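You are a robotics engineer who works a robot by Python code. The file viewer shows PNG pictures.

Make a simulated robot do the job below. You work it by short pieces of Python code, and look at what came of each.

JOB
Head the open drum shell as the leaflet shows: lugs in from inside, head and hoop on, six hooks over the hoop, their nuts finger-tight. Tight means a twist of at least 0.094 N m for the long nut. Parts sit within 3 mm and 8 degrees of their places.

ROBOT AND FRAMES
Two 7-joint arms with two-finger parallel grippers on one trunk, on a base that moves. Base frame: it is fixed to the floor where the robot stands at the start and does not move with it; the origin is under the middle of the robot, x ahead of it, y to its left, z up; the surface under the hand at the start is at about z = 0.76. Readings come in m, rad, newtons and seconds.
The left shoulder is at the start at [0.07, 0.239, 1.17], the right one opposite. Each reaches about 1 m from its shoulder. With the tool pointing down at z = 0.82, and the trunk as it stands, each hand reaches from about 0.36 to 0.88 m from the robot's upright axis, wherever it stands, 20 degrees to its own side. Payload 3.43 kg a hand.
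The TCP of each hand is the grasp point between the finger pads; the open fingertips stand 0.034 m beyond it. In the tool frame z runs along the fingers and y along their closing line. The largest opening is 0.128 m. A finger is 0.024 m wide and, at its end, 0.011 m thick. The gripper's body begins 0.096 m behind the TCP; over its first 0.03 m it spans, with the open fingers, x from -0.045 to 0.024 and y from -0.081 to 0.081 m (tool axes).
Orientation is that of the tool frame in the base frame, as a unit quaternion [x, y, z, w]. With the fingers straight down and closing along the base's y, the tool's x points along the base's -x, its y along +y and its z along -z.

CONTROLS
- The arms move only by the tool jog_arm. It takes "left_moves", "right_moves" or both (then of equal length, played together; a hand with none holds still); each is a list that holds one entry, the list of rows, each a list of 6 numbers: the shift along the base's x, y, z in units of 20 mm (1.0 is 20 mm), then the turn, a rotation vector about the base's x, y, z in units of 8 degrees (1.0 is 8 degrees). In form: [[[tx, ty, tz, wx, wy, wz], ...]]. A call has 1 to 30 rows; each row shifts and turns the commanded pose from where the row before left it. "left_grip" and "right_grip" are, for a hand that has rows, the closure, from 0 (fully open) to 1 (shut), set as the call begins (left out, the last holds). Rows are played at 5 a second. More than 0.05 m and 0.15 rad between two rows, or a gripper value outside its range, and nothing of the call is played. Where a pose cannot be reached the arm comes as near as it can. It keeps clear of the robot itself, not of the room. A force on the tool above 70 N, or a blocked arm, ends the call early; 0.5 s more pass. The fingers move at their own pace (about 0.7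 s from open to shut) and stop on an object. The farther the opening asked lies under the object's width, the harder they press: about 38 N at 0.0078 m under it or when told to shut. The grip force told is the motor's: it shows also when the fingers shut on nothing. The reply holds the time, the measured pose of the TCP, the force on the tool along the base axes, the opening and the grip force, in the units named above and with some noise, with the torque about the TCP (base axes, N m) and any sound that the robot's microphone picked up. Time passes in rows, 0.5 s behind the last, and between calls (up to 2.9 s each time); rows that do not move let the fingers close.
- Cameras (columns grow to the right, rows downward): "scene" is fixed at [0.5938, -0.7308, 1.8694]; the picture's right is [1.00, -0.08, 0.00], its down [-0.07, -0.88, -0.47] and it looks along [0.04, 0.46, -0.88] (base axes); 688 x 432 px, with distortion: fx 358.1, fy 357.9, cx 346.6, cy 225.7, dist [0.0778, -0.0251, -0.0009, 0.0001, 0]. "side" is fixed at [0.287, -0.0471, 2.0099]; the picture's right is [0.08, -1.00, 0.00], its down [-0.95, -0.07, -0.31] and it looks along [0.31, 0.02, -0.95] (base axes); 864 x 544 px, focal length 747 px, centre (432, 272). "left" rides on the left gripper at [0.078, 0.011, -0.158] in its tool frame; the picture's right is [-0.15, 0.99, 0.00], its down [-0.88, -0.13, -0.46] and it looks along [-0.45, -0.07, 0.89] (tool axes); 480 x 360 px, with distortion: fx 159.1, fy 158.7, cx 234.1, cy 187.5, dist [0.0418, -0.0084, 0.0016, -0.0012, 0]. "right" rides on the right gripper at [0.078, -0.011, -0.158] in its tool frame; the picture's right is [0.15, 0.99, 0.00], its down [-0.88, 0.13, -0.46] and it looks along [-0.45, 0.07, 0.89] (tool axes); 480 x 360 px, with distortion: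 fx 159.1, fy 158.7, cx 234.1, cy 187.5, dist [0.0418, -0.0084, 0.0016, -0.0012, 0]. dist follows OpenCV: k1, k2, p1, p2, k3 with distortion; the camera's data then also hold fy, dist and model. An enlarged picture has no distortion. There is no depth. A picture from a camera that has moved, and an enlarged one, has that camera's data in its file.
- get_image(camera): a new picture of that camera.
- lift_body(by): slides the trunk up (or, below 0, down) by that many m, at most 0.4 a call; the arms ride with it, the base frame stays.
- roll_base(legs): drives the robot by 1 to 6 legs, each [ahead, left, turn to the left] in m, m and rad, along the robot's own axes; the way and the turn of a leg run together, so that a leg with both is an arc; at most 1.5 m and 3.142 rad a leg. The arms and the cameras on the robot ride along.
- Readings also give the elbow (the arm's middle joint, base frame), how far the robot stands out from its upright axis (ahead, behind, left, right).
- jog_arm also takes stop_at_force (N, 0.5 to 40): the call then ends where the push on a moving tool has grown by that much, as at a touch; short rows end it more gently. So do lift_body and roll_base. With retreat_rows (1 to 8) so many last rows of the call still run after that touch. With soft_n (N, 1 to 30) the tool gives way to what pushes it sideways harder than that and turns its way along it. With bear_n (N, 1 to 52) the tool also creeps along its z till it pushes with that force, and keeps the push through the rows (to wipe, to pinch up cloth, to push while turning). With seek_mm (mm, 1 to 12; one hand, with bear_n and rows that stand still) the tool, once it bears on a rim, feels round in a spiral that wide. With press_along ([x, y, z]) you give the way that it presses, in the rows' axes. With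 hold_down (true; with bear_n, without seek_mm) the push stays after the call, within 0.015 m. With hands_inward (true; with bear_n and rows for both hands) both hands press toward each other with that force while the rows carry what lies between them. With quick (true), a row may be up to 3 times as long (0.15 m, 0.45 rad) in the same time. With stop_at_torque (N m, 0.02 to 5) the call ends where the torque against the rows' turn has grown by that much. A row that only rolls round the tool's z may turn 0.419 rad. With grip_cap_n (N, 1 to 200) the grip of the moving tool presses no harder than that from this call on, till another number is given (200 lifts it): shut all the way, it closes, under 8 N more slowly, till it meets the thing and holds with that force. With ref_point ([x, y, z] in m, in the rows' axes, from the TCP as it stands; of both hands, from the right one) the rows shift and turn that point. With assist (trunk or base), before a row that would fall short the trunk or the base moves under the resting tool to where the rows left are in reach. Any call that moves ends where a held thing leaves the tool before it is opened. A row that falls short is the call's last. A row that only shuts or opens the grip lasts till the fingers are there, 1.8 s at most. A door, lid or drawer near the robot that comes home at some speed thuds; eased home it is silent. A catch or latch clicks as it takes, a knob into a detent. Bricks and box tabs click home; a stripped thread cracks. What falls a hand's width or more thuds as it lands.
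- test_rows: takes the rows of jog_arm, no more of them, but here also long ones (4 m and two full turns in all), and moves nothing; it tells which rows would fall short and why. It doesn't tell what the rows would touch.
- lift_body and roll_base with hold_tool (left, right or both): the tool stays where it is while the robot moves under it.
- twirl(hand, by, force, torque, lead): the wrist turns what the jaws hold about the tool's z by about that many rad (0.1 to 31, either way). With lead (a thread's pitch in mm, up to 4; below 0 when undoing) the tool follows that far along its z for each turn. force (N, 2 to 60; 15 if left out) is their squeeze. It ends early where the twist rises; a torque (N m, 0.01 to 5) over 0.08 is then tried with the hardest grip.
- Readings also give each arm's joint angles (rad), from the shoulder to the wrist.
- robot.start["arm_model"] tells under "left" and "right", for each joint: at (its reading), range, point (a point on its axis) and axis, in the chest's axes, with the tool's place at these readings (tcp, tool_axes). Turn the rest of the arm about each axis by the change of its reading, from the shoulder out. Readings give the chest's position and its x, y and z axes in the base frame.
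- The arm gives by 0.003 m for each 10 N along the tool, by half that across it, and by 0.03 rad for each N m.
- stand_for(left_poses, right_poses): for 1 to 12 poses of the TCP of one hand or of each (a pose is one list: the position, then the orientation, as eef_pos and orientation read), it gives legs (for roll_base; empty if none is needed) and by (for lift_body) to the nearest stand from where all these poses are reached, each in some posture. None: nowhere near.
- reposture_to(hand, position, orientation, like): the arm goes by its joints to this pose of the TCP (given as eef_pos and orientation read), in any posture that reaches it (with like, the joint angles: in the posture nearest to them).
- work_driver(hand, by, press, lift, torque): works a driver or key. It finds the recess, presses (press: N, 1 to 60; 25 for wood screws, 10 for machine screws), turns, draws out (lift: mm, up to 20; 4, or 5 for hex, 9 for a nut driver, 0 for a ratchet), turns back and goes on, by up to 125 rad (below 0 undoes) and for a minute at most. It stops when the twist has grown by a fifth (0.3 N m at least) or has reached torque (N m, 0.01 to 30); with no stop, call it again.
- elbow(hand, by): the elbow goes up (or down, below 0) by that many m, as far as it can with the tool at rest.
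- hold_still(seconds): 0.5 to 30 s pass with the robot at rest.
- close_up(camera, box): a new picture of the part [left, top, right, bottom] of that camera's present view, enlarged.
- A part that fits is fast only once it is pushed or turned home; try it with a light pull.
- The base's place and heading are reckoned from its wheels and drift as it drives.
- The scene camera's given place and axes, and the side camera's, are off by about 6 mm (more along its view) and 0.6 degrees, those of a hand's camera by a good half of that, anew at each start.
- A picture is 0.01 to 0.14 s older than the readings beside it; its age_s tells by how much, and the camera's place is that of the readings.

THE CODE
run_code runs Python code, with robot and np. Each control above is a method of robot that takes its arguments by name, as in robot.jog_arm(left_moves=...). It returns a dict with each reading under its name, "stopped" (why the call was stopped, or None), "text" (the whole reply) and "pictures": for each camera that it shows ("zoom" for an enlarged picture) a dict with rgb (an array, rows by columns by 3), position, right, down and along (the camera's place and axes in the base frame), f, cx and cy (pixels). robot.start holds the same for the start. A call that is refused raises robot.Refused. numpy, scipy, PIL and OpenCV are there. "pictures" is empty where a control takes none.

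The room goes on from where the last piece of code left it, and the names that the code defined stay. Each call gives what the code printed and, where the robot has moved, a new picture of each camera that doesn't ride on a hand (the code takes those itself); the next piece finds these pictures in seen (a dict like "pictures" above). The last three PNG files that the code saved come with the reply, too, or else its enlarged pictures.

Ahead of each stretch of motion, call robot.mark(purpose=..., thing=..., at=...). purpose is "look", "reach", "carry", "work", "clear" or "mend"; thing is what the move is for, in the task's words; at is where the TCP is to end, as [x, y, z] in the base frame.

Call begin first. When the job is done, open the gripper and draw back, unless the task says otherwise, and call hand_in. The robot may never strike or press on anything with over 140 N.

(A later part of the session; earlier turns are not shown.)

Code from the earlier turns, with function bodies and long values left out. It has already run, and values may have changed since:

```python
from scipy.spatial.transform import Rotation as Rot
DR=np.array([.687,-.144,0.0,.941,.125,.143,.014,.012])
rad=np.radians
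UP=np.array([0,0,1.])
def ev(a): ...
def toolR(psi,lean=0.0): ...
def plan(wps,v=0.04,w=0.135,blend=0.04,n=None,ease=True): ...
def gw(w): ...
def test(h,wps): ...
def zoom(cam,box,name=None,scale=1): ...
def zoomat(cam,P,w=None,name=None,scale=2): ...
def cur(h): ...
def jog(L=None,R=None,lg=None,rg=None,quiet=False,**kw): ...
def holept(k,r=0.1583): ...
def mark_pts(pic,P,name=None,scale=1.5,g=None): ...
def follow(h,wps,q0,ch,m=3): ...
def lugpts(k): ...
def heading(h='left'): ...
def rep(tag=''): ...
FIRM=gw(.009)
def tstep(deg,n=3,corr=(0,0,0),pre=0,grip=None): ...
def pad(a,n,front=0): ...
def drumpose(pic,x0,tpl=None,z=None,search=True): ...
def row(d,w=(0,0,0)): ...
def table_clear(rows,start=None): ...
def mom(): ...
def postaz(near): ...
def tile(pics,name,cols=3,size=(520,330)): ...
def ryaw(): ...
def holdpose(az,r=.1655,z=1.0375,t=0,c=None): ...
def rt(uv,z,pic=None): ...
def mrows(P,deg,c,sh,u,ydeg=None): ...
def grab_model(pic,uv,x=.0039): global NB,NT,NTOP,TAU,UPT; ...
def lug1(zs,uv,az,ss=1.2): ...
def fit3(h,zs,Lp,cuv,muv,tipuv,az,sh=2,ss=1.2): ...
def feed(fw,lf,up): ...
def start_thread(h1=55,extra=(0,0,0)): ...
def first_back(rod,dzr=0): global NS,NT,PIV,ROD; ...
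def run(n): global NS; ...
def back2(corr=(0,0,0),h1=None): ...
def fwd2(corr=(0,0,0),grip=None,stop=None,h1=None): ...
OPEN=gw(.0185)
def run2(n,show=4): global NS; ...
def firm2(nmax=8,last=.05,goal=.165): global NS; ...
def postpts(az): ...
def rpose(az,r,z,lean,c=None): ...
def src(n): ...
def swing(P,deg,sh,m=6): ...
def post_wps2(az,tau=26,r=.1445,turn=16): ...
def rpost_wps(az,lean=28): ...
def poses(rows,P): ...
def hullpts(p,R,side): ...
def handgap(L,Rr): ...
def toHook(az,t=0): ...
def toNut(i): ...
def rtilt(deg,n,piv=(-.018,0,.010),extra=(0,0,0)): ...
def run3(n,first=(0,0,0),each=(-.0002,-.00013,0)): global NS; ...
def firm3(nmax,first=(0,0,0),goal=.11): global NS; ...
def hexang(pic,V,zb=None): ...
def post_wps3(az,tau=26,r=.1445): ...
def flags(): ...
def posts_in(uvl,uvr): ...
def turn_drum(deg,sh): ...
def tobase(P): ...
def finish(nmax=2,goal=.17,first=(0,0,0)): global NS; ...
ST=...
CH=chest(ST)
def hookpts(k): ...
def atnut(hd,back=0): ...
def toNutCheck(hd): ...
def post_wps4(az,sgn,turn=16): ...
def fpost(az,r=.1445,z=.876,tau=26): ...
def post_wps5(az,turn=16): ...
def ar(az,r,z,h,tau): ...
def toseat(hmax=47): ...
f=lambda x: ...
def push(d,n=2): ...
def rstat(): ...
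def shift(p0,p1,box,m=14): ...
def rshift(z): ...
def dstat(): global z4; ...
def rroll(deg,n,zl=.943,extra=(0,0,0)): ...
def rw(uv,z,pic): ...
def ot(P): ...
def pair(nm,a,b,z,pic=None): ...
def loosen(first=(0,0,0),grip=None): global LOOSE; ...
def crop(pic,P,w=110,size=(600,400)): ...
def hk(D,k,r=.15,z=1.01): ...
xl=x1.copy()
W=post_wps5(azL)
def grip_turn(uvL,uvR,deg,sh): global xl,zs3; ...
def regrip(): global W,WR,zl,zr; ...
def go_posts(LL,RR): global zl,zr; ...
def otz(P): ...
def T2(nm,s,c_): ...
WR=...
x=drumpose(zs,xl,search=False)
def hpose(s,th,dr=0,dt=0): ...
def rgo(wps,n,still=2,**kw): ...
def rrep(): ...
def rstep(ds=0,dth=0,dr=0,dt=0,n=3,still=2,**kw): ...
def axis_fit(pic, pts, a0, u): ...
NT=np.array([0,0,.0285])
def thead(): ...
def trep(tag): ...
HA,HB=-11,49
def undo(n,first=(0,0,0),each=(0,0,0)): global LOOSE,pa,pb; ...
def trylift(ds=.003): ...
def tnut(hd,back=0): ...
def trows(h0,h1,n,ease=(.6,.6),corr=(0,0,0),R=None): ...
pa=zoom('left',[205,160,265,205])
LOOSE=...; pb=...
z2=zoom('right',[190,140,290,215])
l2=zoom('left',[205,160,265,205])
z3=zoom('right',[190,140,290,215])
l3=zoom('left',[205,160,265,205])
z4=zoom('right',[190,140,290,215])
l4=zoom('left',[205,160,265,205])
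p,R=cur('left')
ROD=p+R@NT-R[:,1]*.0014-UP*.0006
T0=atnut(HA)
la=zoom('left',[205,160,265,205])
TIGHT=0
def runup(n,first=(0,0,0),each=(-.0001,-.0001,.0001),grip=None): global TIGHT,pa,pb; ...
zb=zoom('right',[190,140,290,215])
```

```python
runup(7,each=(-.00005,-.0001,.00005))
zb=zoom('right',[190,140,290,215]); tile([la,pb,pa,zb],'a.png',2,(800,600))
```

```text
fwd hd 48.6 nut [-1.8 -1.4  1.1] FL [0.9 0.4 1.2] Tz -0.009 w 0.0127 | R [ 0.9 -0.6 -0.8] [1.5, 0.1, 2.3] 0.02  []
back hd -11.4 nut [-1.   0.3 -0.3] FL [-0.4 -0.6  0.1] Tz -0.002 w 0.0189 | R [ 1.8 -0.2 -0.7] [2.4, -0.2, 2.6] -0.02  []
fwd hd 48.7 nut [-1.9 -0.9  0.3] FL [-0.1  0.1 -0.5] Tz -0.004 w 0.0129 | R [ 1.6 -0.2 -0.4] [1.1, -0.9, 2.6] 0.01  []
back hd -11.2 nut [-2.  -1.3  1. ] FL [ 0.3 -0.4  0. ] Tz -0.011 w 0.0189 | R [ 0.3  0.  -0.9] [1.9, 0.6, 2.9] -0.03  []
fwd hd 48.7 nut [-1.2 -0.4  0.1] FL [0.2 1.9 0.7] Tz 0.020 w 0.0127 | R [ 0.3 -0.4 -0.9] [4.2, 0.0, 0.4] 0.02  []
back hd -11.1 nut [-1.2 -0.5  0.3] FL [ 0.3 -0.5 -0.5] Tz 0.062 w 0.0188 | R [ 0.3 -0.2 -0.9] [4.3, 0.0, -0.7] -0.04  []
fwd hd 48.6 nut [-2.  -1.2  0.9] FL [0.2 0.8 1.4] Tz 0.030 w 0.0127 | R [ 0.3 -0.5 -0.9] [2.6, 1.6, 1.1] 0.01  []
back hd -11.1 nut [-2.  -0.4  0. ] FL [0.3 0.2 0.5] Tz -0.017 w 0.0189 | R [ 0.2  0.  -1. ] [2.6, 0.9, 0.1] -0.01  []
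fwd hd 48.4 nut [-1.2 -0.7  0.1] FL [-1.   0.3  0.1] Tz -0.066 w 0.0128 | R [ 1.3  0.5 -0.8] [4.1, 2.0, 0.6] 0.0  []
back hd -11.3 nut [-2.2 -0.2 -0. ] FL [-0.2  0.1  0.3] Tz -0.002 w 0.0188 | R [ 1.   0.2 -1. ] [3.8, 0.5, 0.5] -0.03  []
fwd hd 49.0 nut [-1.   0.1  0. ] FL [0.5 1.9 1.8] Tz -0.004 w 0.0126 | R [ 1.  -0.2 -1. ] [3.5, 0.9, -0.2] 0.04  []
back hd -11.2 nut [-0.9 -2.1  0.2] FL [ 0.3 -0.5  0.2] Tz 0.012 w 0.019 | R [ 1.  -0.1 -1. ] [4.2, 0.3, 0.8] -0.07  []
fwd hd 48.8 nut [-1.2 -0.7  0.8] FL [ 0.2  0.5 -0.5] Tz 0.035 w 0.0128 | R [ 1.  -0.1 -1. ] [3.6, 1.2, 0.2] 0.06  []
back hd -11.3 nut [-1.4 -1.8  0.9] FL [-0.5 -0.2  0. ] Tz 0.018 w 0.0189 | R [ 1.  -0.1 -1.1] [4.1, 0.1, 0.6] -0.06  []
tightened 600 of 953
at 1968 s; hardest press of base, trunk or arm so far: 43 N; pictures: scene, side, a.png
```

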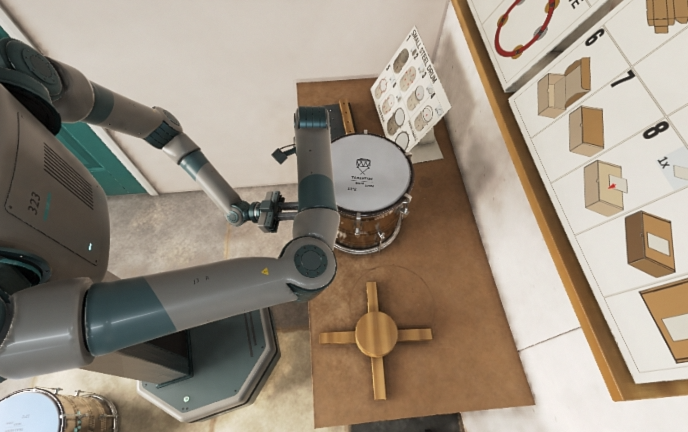

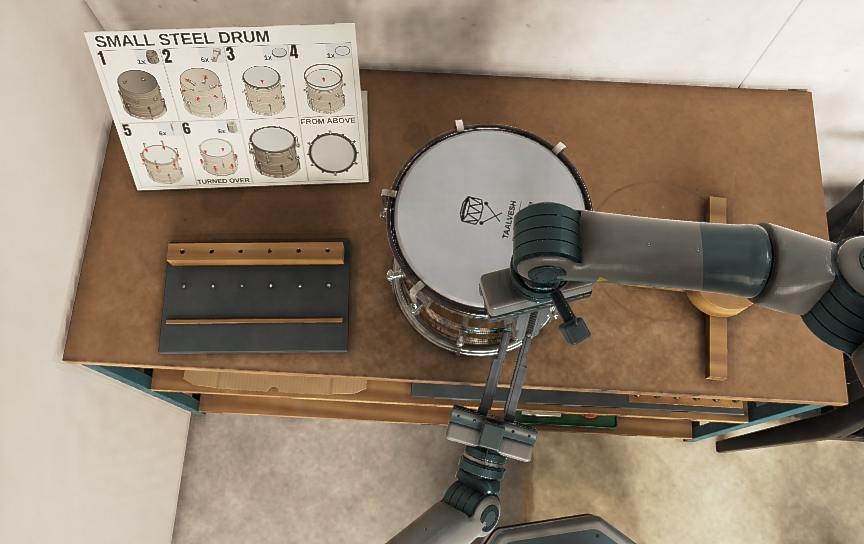

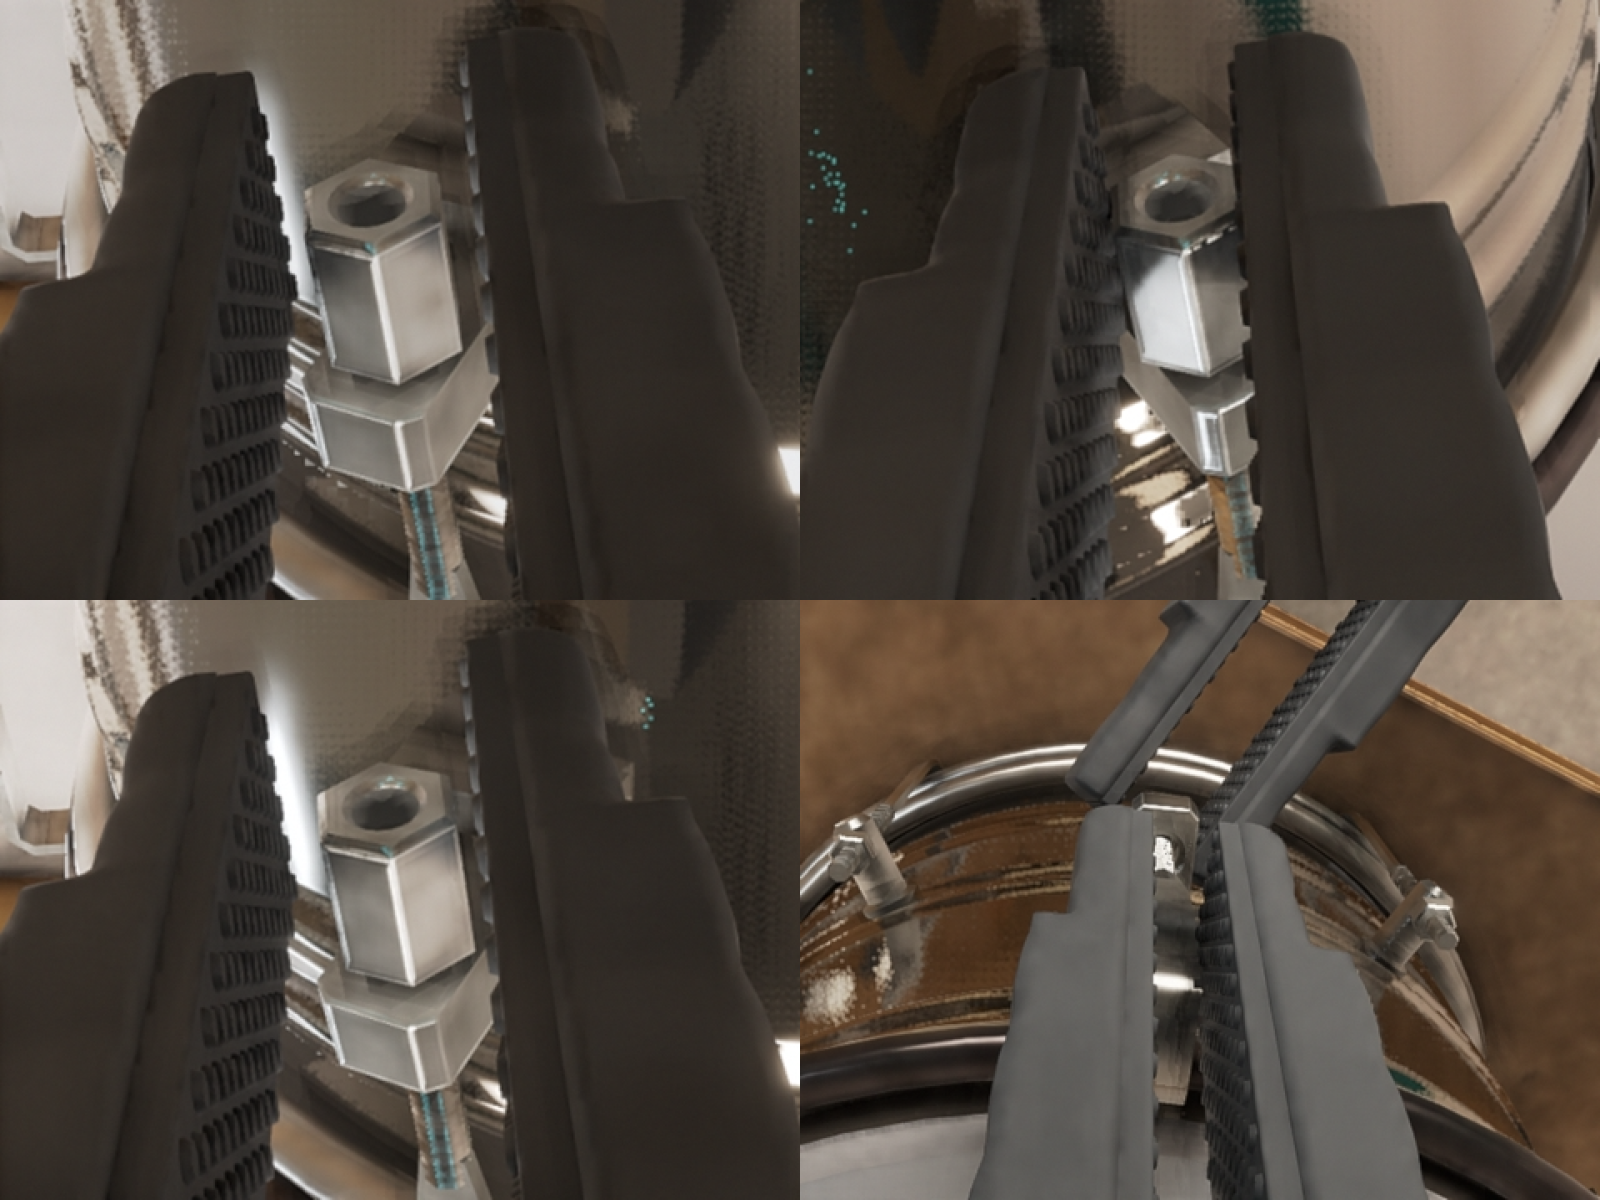

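```python
print(ST['right_ft_torque'])
rstep(dth=-.3,dr=-.0007,n=1,still=1)
HOLD=cur('right')
runup(3,first=(0,.0006,0),each=(-.00005,-.0001,.00005),grip=FIRM)
zb=zoom('right',[190,140,290,215]); tile([la,pb,pa,zb],'a.png',2,(800,600))
```

```text
[0.01, -0.09, -0.06]
tilt -6.1 roll 0.1 yaw -0.3 s 27.5 dr 5.8 dt 2.2 tcp [ 164.6   -1.6 1037.3] F out,t,z [-2.1  1.6  0.3] [0.01, -0.08, -0.08] w 0.0092 (None, [])
fwd hd 48.6 nut [-2.2 -1.7 -0.1] FL [ 0.   3.2 -0.2] Tz -0.038 w 0.0124 | R [-0.   0.6  0.1] [-1.4, -1.2, -0.3] 0.08  []
back hd -11.2 nut [-1.2  0.5  0.1] FL [0.8 0.9 0.2] Tz -0.018 w 0.0185 | R [-0.   0.5  0. ] [-1.5, -0.8, 1.2] -0.04  []
fwd hd 48.7 nut [-2.1 -0.2  1.2] FL [0.5 2.  0.1] Tz -0.046 w 0.0125 | R [-0.   0.8 -0.1] [-1.4, 0.5, -0.8] 0.05  []
back hd -11.4 nut [-2.6 -0.7  2.6] FL [-0.9 -0.4  0. ] Tz -0.004 w 0.0182 | R [-0.   0.8 -0.1] [-0.9, -1.4, -0.6] -0.01  []
fwd hd 48.6 nut [-2.2 -1.4  1. ] FL [-0.5  2.1 -0.1] Tz -0.088 w 0.0126 | R [-0.   0.7 -0.1] [-1.5, 0.4, -1.3] 0.06  []
back hd -11.3 nut [-2.2 -1.1  1. ] FL [ 0.3 -0.1  0.2] Tz 0.021 w 0.0184 | R [-0.   0.7 -0.2] [-1.2, -1.6, -0.5] -0.02  []
tightened 780 of 953
at 1982 s; hardest press of base, trunk or arm so far: 43 N; pictures: scene, side, a.png
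```

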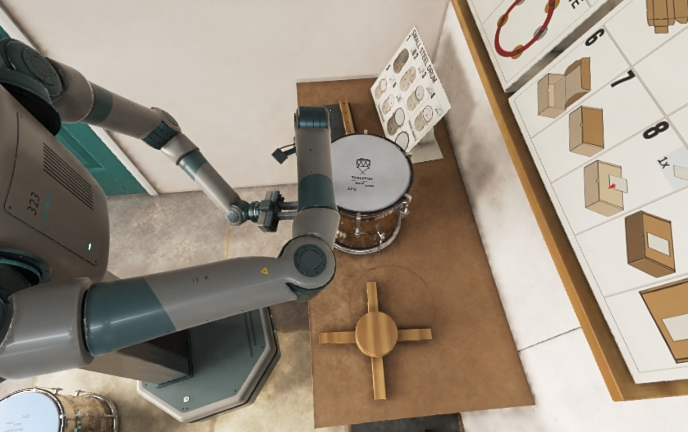

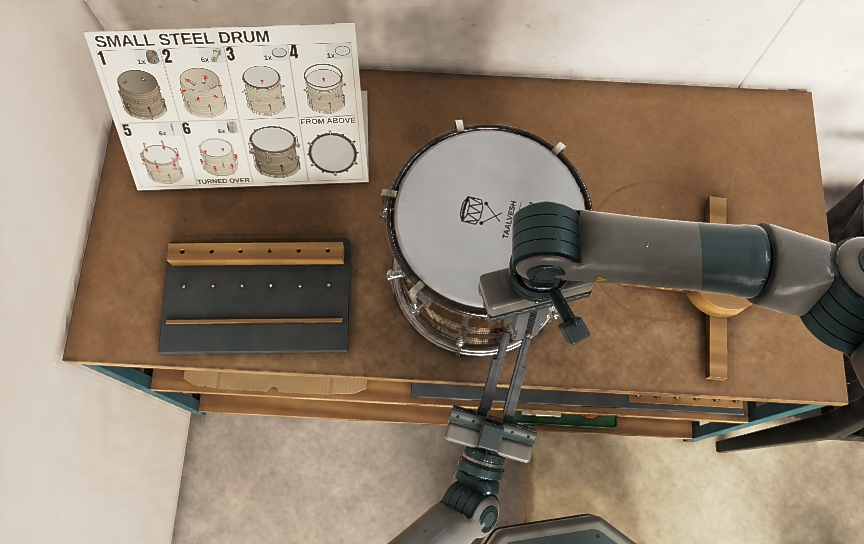

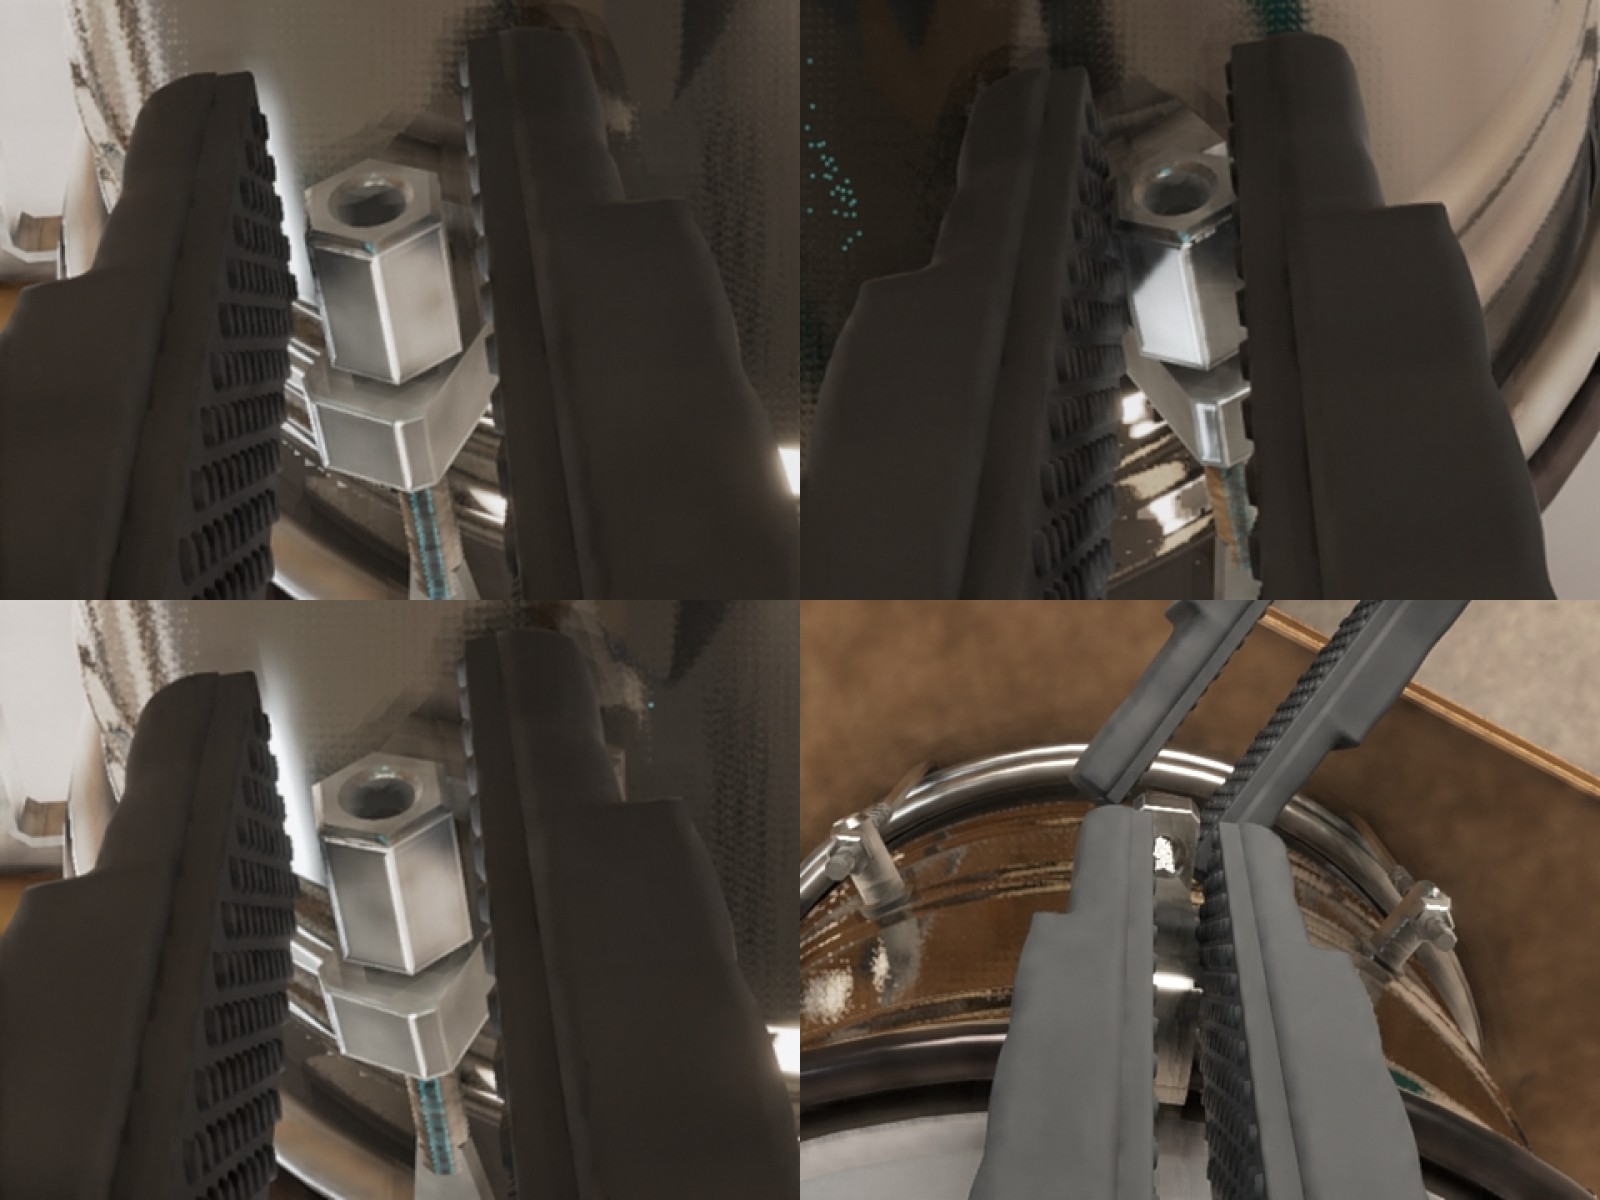

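```python
runup(2,each=(-.00005,-.0001,0),grip=gw(.0075))
if abs(heading()-HA)<3:
    tw=tstep(14,n=3,pre=2,grip=1)
    ok=(tw>.21 and ST['left_gripper_width']>.0124) or tw>.28 or toseat(); print(ok,TIGHT+heading()-HA)
lb=zoom('left',[205,160,265,205]); zb=zoom('right',[190,140,290,215]); tile([pb,pa,lb,zb],'a.png',2,(800,600))
```

```text
fwd hd 48.7 nut [-2.8 -1.4 -0.2] FL [-0.2  1.   1.2] Tz -0.092 w 0.0122 | R [-0.   0.7 -0.2] [-1.2, 1.1, -0.2] 0.04  []
back hd -11.3 nut [-2.4 -1.1 -0.1] FL [-0.3  0.5  0.6] Tz -0.042 w 0.0184 | R [ 0.1  0.6 -0.2] [-0.1, 0.4, 1.0] 0.0  []
fwd hd 48.6 nut [-2.  -0.9 -1.9] FL [ 2.  -0.7 -5.3] Tz -0.056 w 0.0125 | R [ 0.1  0.4 -0.3] [-1.8, 0.7, -0.3] 0.04  []
back hd -11.5 nut [-1.7 -1.4 -0.1] FL [-0.3 -0.4 -0.6] Tz 0.012 w 0.0187 | R [ 0.1  0.4 -0.3] [-0.7, -1.1, 0.2] -0.01  []
tightened 900 of 953
hd 2.4 twist L 0.166 R 0.050 F [ 1.   -0.46  0.45] [-0.15, -1.22, -0.14] w 0.0121 38.5  []
hd 13.4 twist L 0.142 R 0.050 F [ 0.19 -0.99  0.59] [0.04, -0.07, -0.55] w 0.0121 38.4  []
hd 24.4 twist L 0.195 R 0.080 F [ 0.11 -0.54  0.93] [-1.23, 0.79, -1.1] w 0.0121 38.9  []
hd 35.6 twist L 0.154 R 0.030 F [0.14 2.09 0.28] [-0.78, -0.08, -0.53] w 0.0121 37.6  []
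hd 46.1 twist L 0.336 R 0.170 F [0.03 2.98 0.  ] [-0.9, -0.44, -0.69] w 0.0127 37.9  []
True 957.0610053409466
at 1998 s; hardest press of base, trunk or arm so far: 43 N; pictures: scene, side, a.png
```

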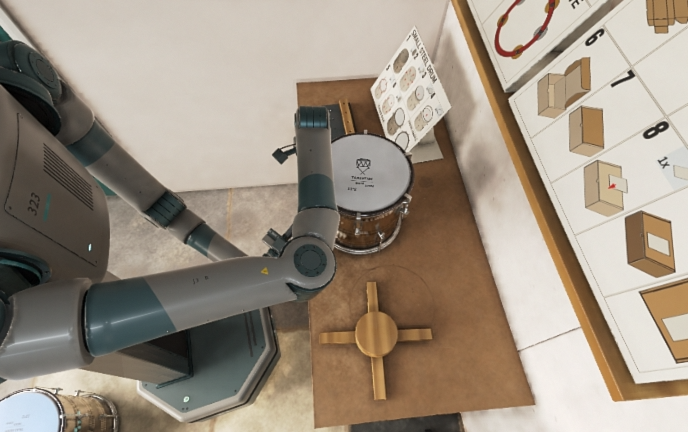

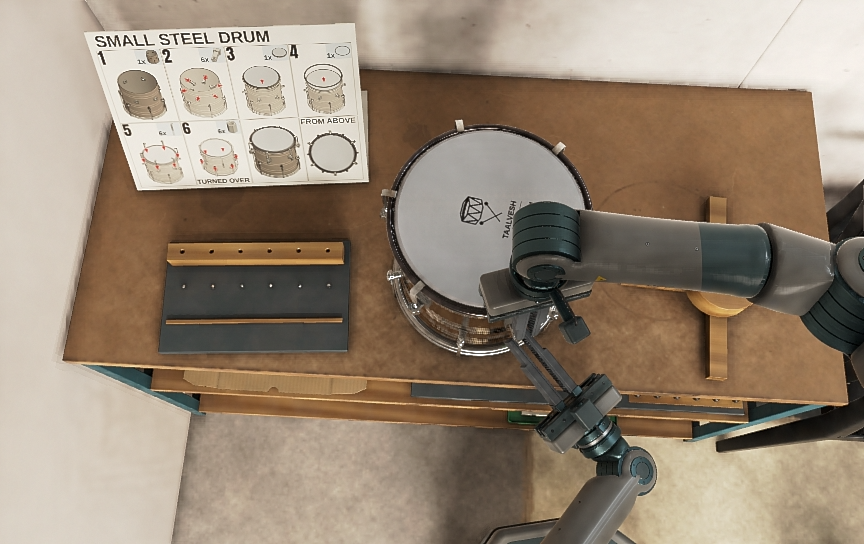

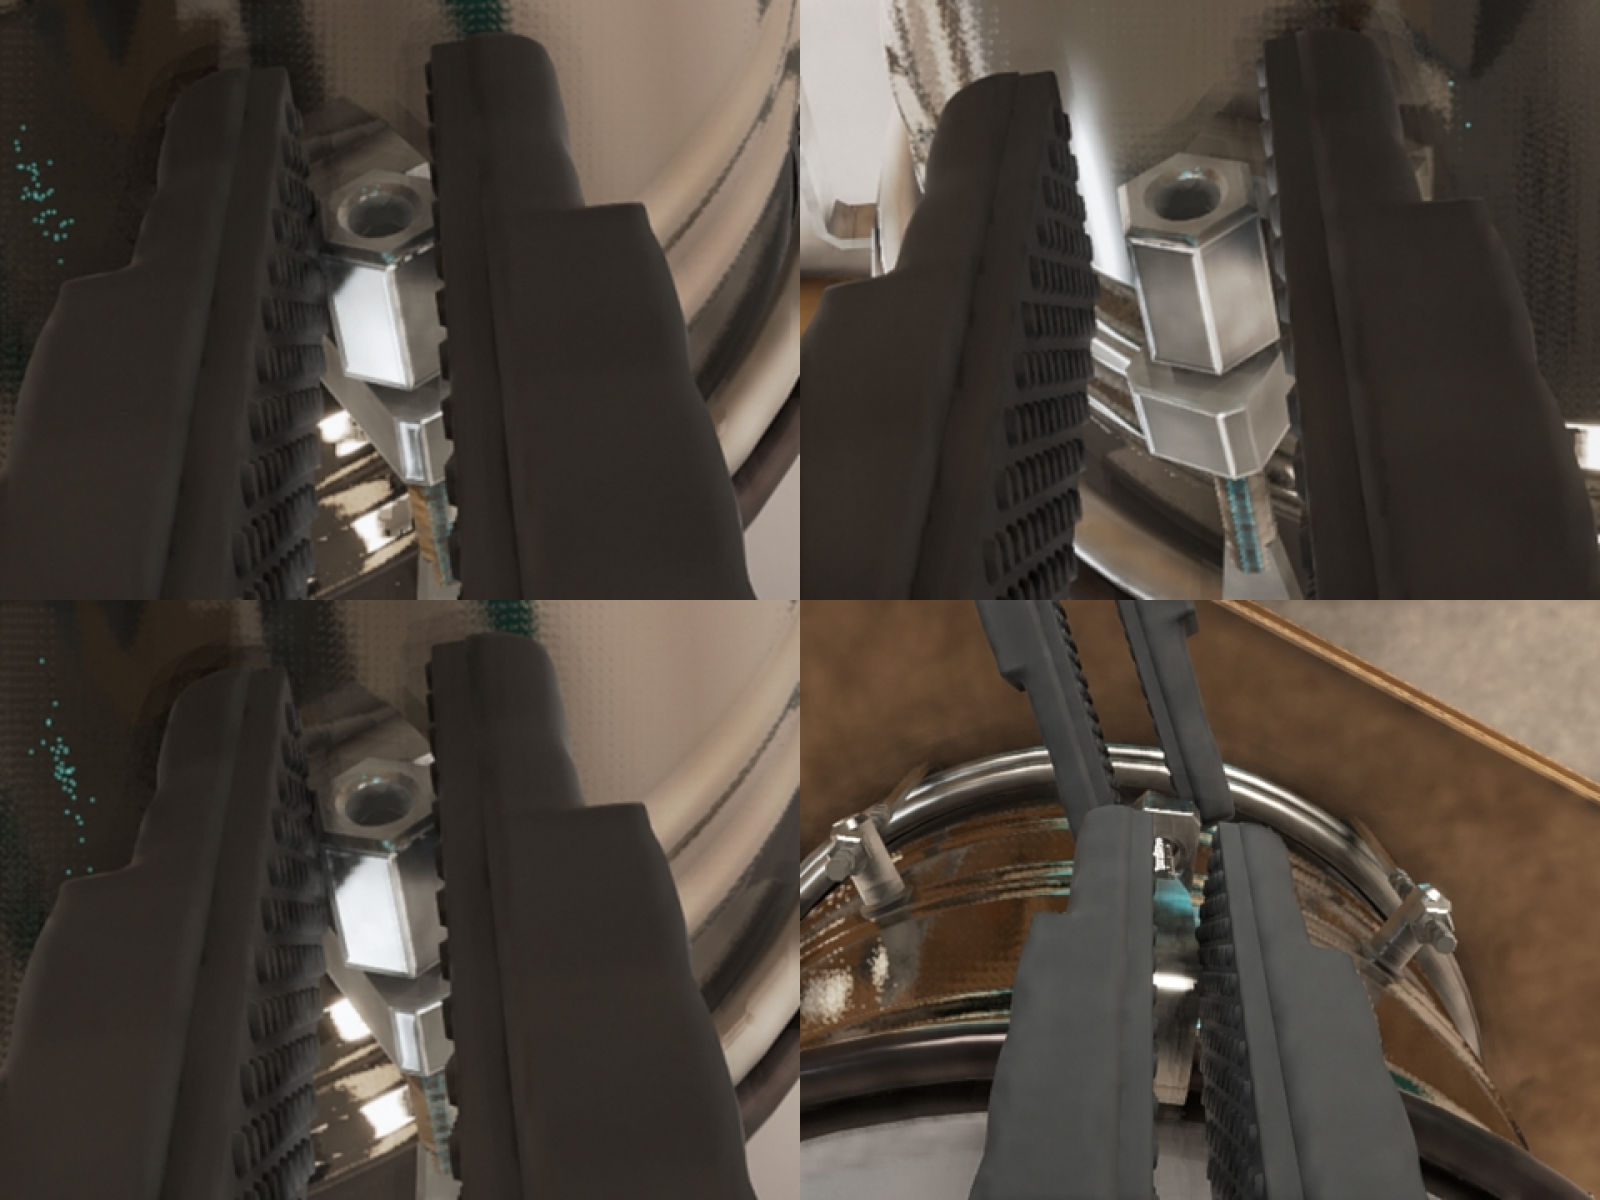

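```python
def twists(n=3):
    global ST
    o=[]
    for i in range(n):
        ST=robot.hold_still(seconds=.5); p,R=cur('left'); F=np.array(ST.get('left_mean force',ST['left_ft_force']))
        o.append((-(np.array(ST['left_ft_torque'])-np.cross(R@NT,F))[2],ST['right_ft_torque'][2],ST['left_gripper_width']))
    o=np.array(o); print(o.round(4).tolist(),o.mean(0).round(3)); return o.mean(0)
twists(4)
zq=zoom('left',[222,167,246,185],'a.png',2)
print(ST['text'][:1500])
```

```text
[[0.2994, 0.21, 0.0127], [0.2986, 0.22, 0.0127], [0.26, 0.18, 0.0127], [0.2784, 0.22, 0.0127]] [0.284 0.208 0.013]
clock: 2000.0
left_eef_pos: [0.527, -0.1802, 0.9122]
left_orientation: [-0.236, 0.555, 0.314, 0.734]
left_ft_force: [-1.1, 2.8, 1.0]
left_mean force: [-0.48, 2.58, 0.1]
left_ft_torque: [-0.08, -0.05, -0.22]
left_gripper_width: 0.0127
left_gripper_force: 38.1
left_joint angles: [0.124, -0.03, -0.901, 1.208, 1.353, 1.539, -1.29]
left_elbow: [0.1139, -0.1518, 0.9649]
right_eef_pos: [0.541, -0.1615, 1.0369]
right_orientation: [-0.173, 0.983, -0.011, -0.06]
right_ft_force: [-1.2, -0.3, -1.0]
right_mean force: [-0.73, -0.85, -0.79]
right_ft_torque: [-0.11, -0.16, 0.22]
right_gripper_width: 0.0092
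right_gripper_force: 38.7
right_joint angles: [1.253, 0.026, -1.429, 1.415, -1.794, 1.688, -1.901]
right_elbow: [0.5334, -0.489, 1.2575]
trunk travel left (down, up): [-0.869, 0.071]
robot x, y, heading: [0.02, -0.3834, 0.224]
stands out: [0.636, 0.299, 0.31, 0.303]
chest position: [0.024, -0.3802, 1.3881]
chest axes: [[0.9748, 0.2231, -0.0034], [-0.2231, 0.9748, -0.0004], [0.0032, 0.0011, 1.0]]
hardest press of base, trunk or arm so far: 43 N
stops so far: 3
at 2000 s; hardest press of base, trunk or arm so far: 43 N; pictures: scene, side, a.png
```

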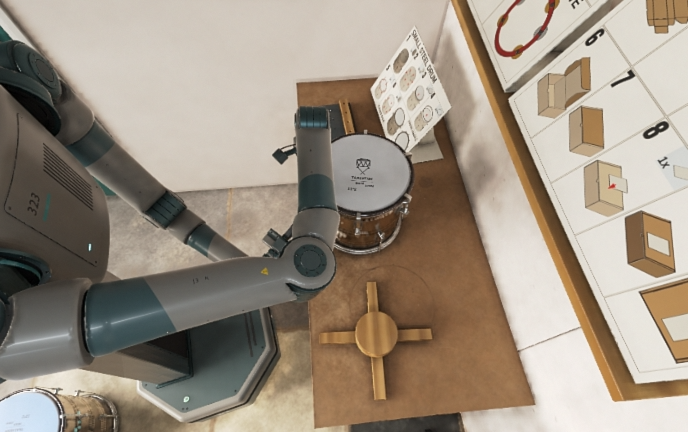

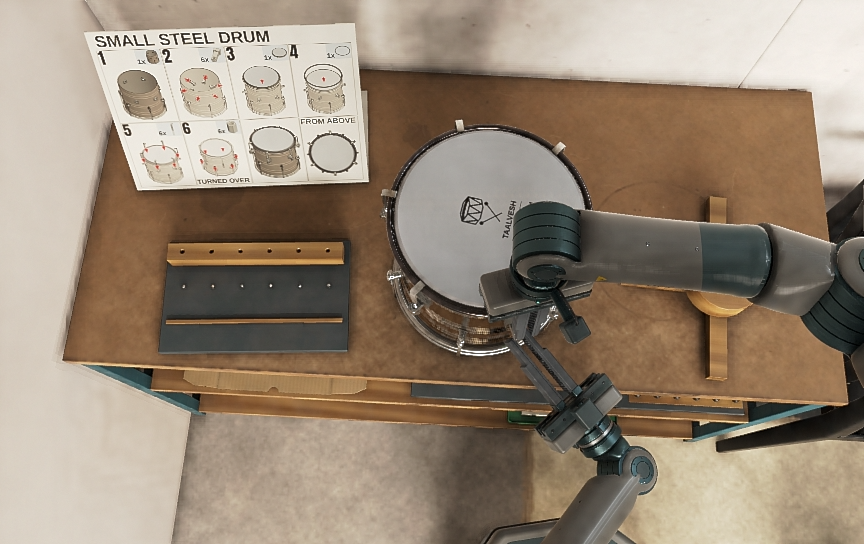

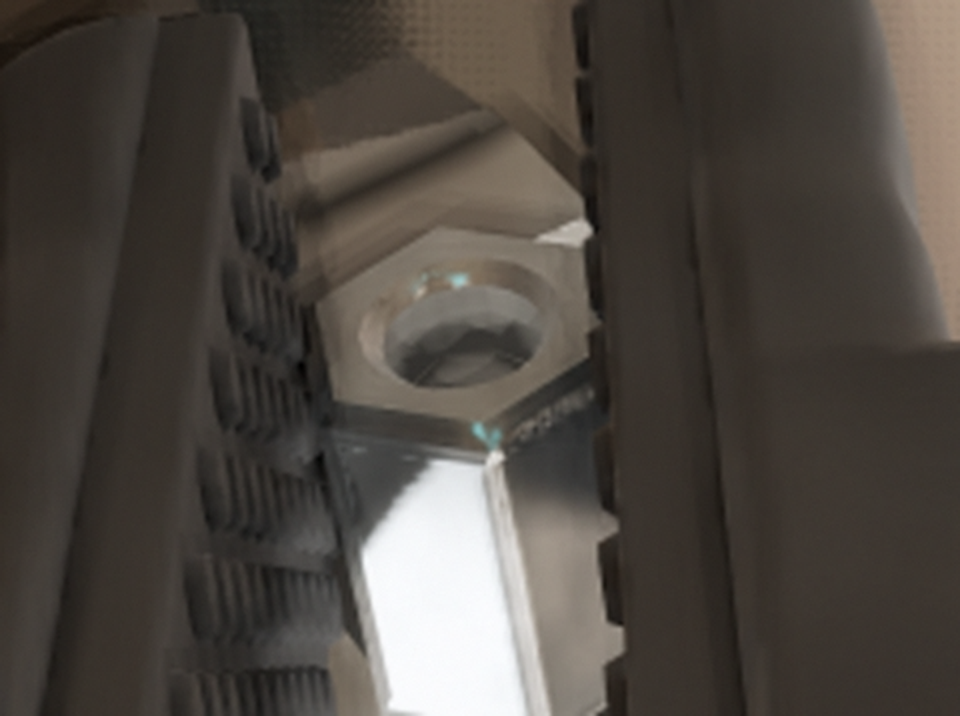

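```python
zs=zoomat('side',np.r_[DR[:2],1.02],w=250); x1=drumpose(zs,x,search=False); DR[:3]+=x1-xl; xl=x1.copy(); print(DR[:2],np.degrees(DR[2])%360)
def lpre(az,yaw=5):
    P,R=fpost(az); tip=P+R[:,2]*.034; Rb=Rot.from_rotvec(UP*rad(yaw)).as_matrix()@R; return tip-R[:,2]*.0385+UP*.0-Rb[:,2]*.034,Rb
def nut_to_posts_rev():
    global W,WR
    azL=postaz(110); azR=postaz(170); print(azL,azR)
    p,R=cur('left'); h=heading(); turn=min(14,max(0,h-8)); Q=Rot.from_rotvec(-UP*rad(turn)).as_matrix(); N=p+R@NT; b=N+Q@(p-N)-ev(rad(h-turn))*.033-UP*.003
    W=[None,None,lpre(azL),fpost(azL)]
    WL=[(b,Q@R,.01),atnut(min(10,h-turn),.047),ar(176,.195,.895,-4,-24),ar(153,.192,.889,-27,-27),ar(132,.192,.885,-47,-27),W[2]]
    rowsL=plan([cur('left')]+WL,v=.03,w=.135,blend=.03)
    pr,Rr=cur('right'); az=azR+30.5
    WR=[None,None,rpose(azR+.5,.179,.895,28),rpose(azR,.1525,.865,28)]
    rowsR=plan([(pr,Rr),(pr+ev(rad(az))*.036+UP*.002,toolR(rad(az-180)),.015),rpose(azR+15,.21,.97,14),WR[2]],v=.026,w=.11,blend=.02)
    n=len(rowsL)+2; LL=pad(rowsL,n,2); RR=pad(rowsR,n,n-len(rowsR))
    tl=robot.test_rows(left_moves=[LL.tolist()],right_moves=[RR.tolist()])['text'][:300] if n<=30 else 'short'
    g=handgap(LL,RR); tc=table_clear(rowsL); print(tl,n,len(rowsR),g.min(),tc.min())
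    print([float(np.hypot(*(hullpts(*P_,'left')[:,:2]-DR[:2]).T).min().round(3)) for P_ in poses(rowsL,cur('left'))])
    print([float(np.hypot(*(hullpts(*P_,'right')[:,:2]-DR[:2]).T).min().round(3)) for P_ in poses(rowsR,cur('right'))])
    w,o_=follow('left',WL+[W[3]]+swing(W[3],60,(0,0,0),3),ST['left_joint angles'],CH)
    for q,e,el in o_: print('  ',q.round(2),round(e,4),el.round(3))
    print(test('left',WL+[W[3]]+swing(W[3],60,(0,0,0)))[:200],test('right',[WR[2],WR[3]]+swing(WR[3],60,(0,0,0)))[:200])
    assert 'short' not in tl and g.min()>.055 and tc.min()>.03
    return LL,RR
LL,RR=nut_to_posts_rev()
```

```text
drum [ 0.7003 -0.1077] deg -640.55 corr 0.99
[ 0.6951 -0.1028] 80.64789615112886
110.14789615112886 170.14789615112886
every row is in reach 23 11 0.069 0.067
[0.148, 0.163, 0.18, 0.188, 0.191, 0.191, 0.191, 0.191, 0.19, 0.189, 0.189, 0.188, 0.186, 0.186, 0.186, 0.185, 0.185, 0.182, 0.176, 0.174, 0.174]
[0.109, 0.139, 0.162, 0.173, 0.186, 0.197, 0.194, 0.187, 0.18, 0.176, 0.174]
   [ 0.05  0.12 -1.    1.39  1.35  1.4  -1.25] 0.0 [ 0.067 -0.098  0.962]
   [ 0.06  0.41 -1.12  1.58  1.33  1.17 -1.06] 0.0 [0.039 0.016 0.985]
   [ 0.16  0.83 -1.07  2.09  2.53  0.81 -1.77] 0.0 [0.032 0.17  1.083]
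   [ 0.39  1.06 -1.14  1.85  2.67  0.12 -1.76] 0.0002 [0.053 0.24  1.176]
   [ 0.63  0.99 -1.2   1.38  2.64 -0.56 -1.8 ] 0.0002 [0.115 0.237 1.185]
   [ 0.9   0.66 -1.24  0.6   2.56 -1.26 -1.97] 0.0001 [0.26  0.163 1.174]
   [ 0.95  0.46 -1.27  0.26  2.54 -1.44 -2.09] 0.0002 [0.318 0.101 1.167]
   [ 0.68  0.88 -1.21  1.27  2.6  -0.62 -1.79] 0.0 [0.154 0.214 1.165]
   [ 0.51  0.96 -1.22  1.7   2.61  0.04 -1.7 ] 0.0 [0.096 0.225 1.159]
   [ 0.4   0.85 -1.23  1.94  2.63  0.66 -1.7 ] 0.0 [0.091 0.19  1.111]
every row is in reach every row is in reach
at 2000 s; hardest press of base, trunk or arm so far: 43 N; pictures: scene, side, 2766_zoom.png
```

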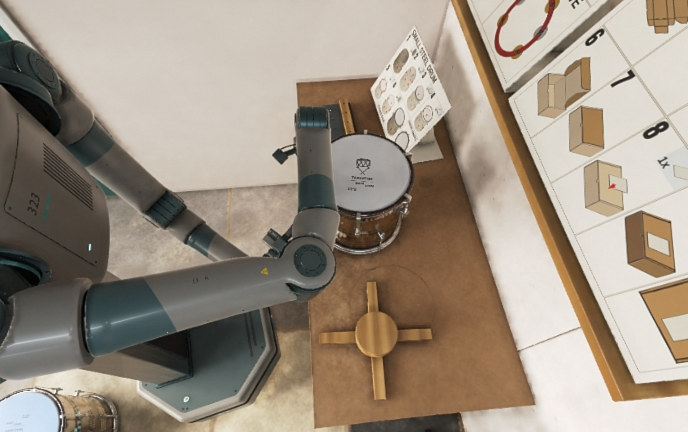

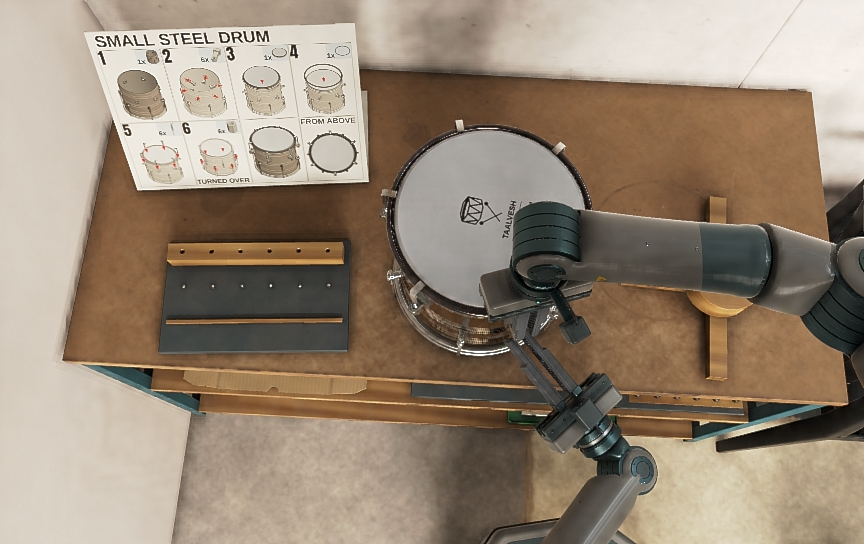

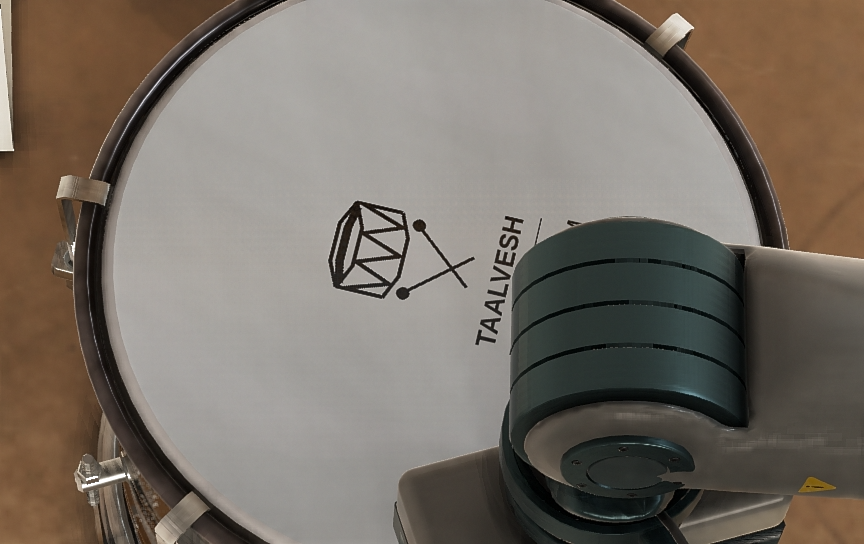

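```python
go_posts(LL,RR)
z2a=zoomat('side',holept(2)+UP*.055,w=72); mark_pts(z2a,np.r_[lugpts(2),hookpts(2)],'c.png',1.2); print(ST['clock'])
```

```text
(None, [])
left [ 0.0004  0.0006 -0.0012] [ 0.1 -0.3  0.5] [0.6, -0.2, 0.0] [0.81, 0.661, -0.986, 0.682, 2.346, -1.264, -1.892]
right [0.0001 0.0002 0.0002] [ 0.3  0.2 -0.4] [-0.8, 0.0, 1.1] [1.091, -0.264, -1.733, 1.311, -2.45, 1.653, -1.089]
2006.2
at 2006 s; hardest press of base, trunk or arm so far: 43 N; pictures: scene, side, a.png, b.png, c.png
```

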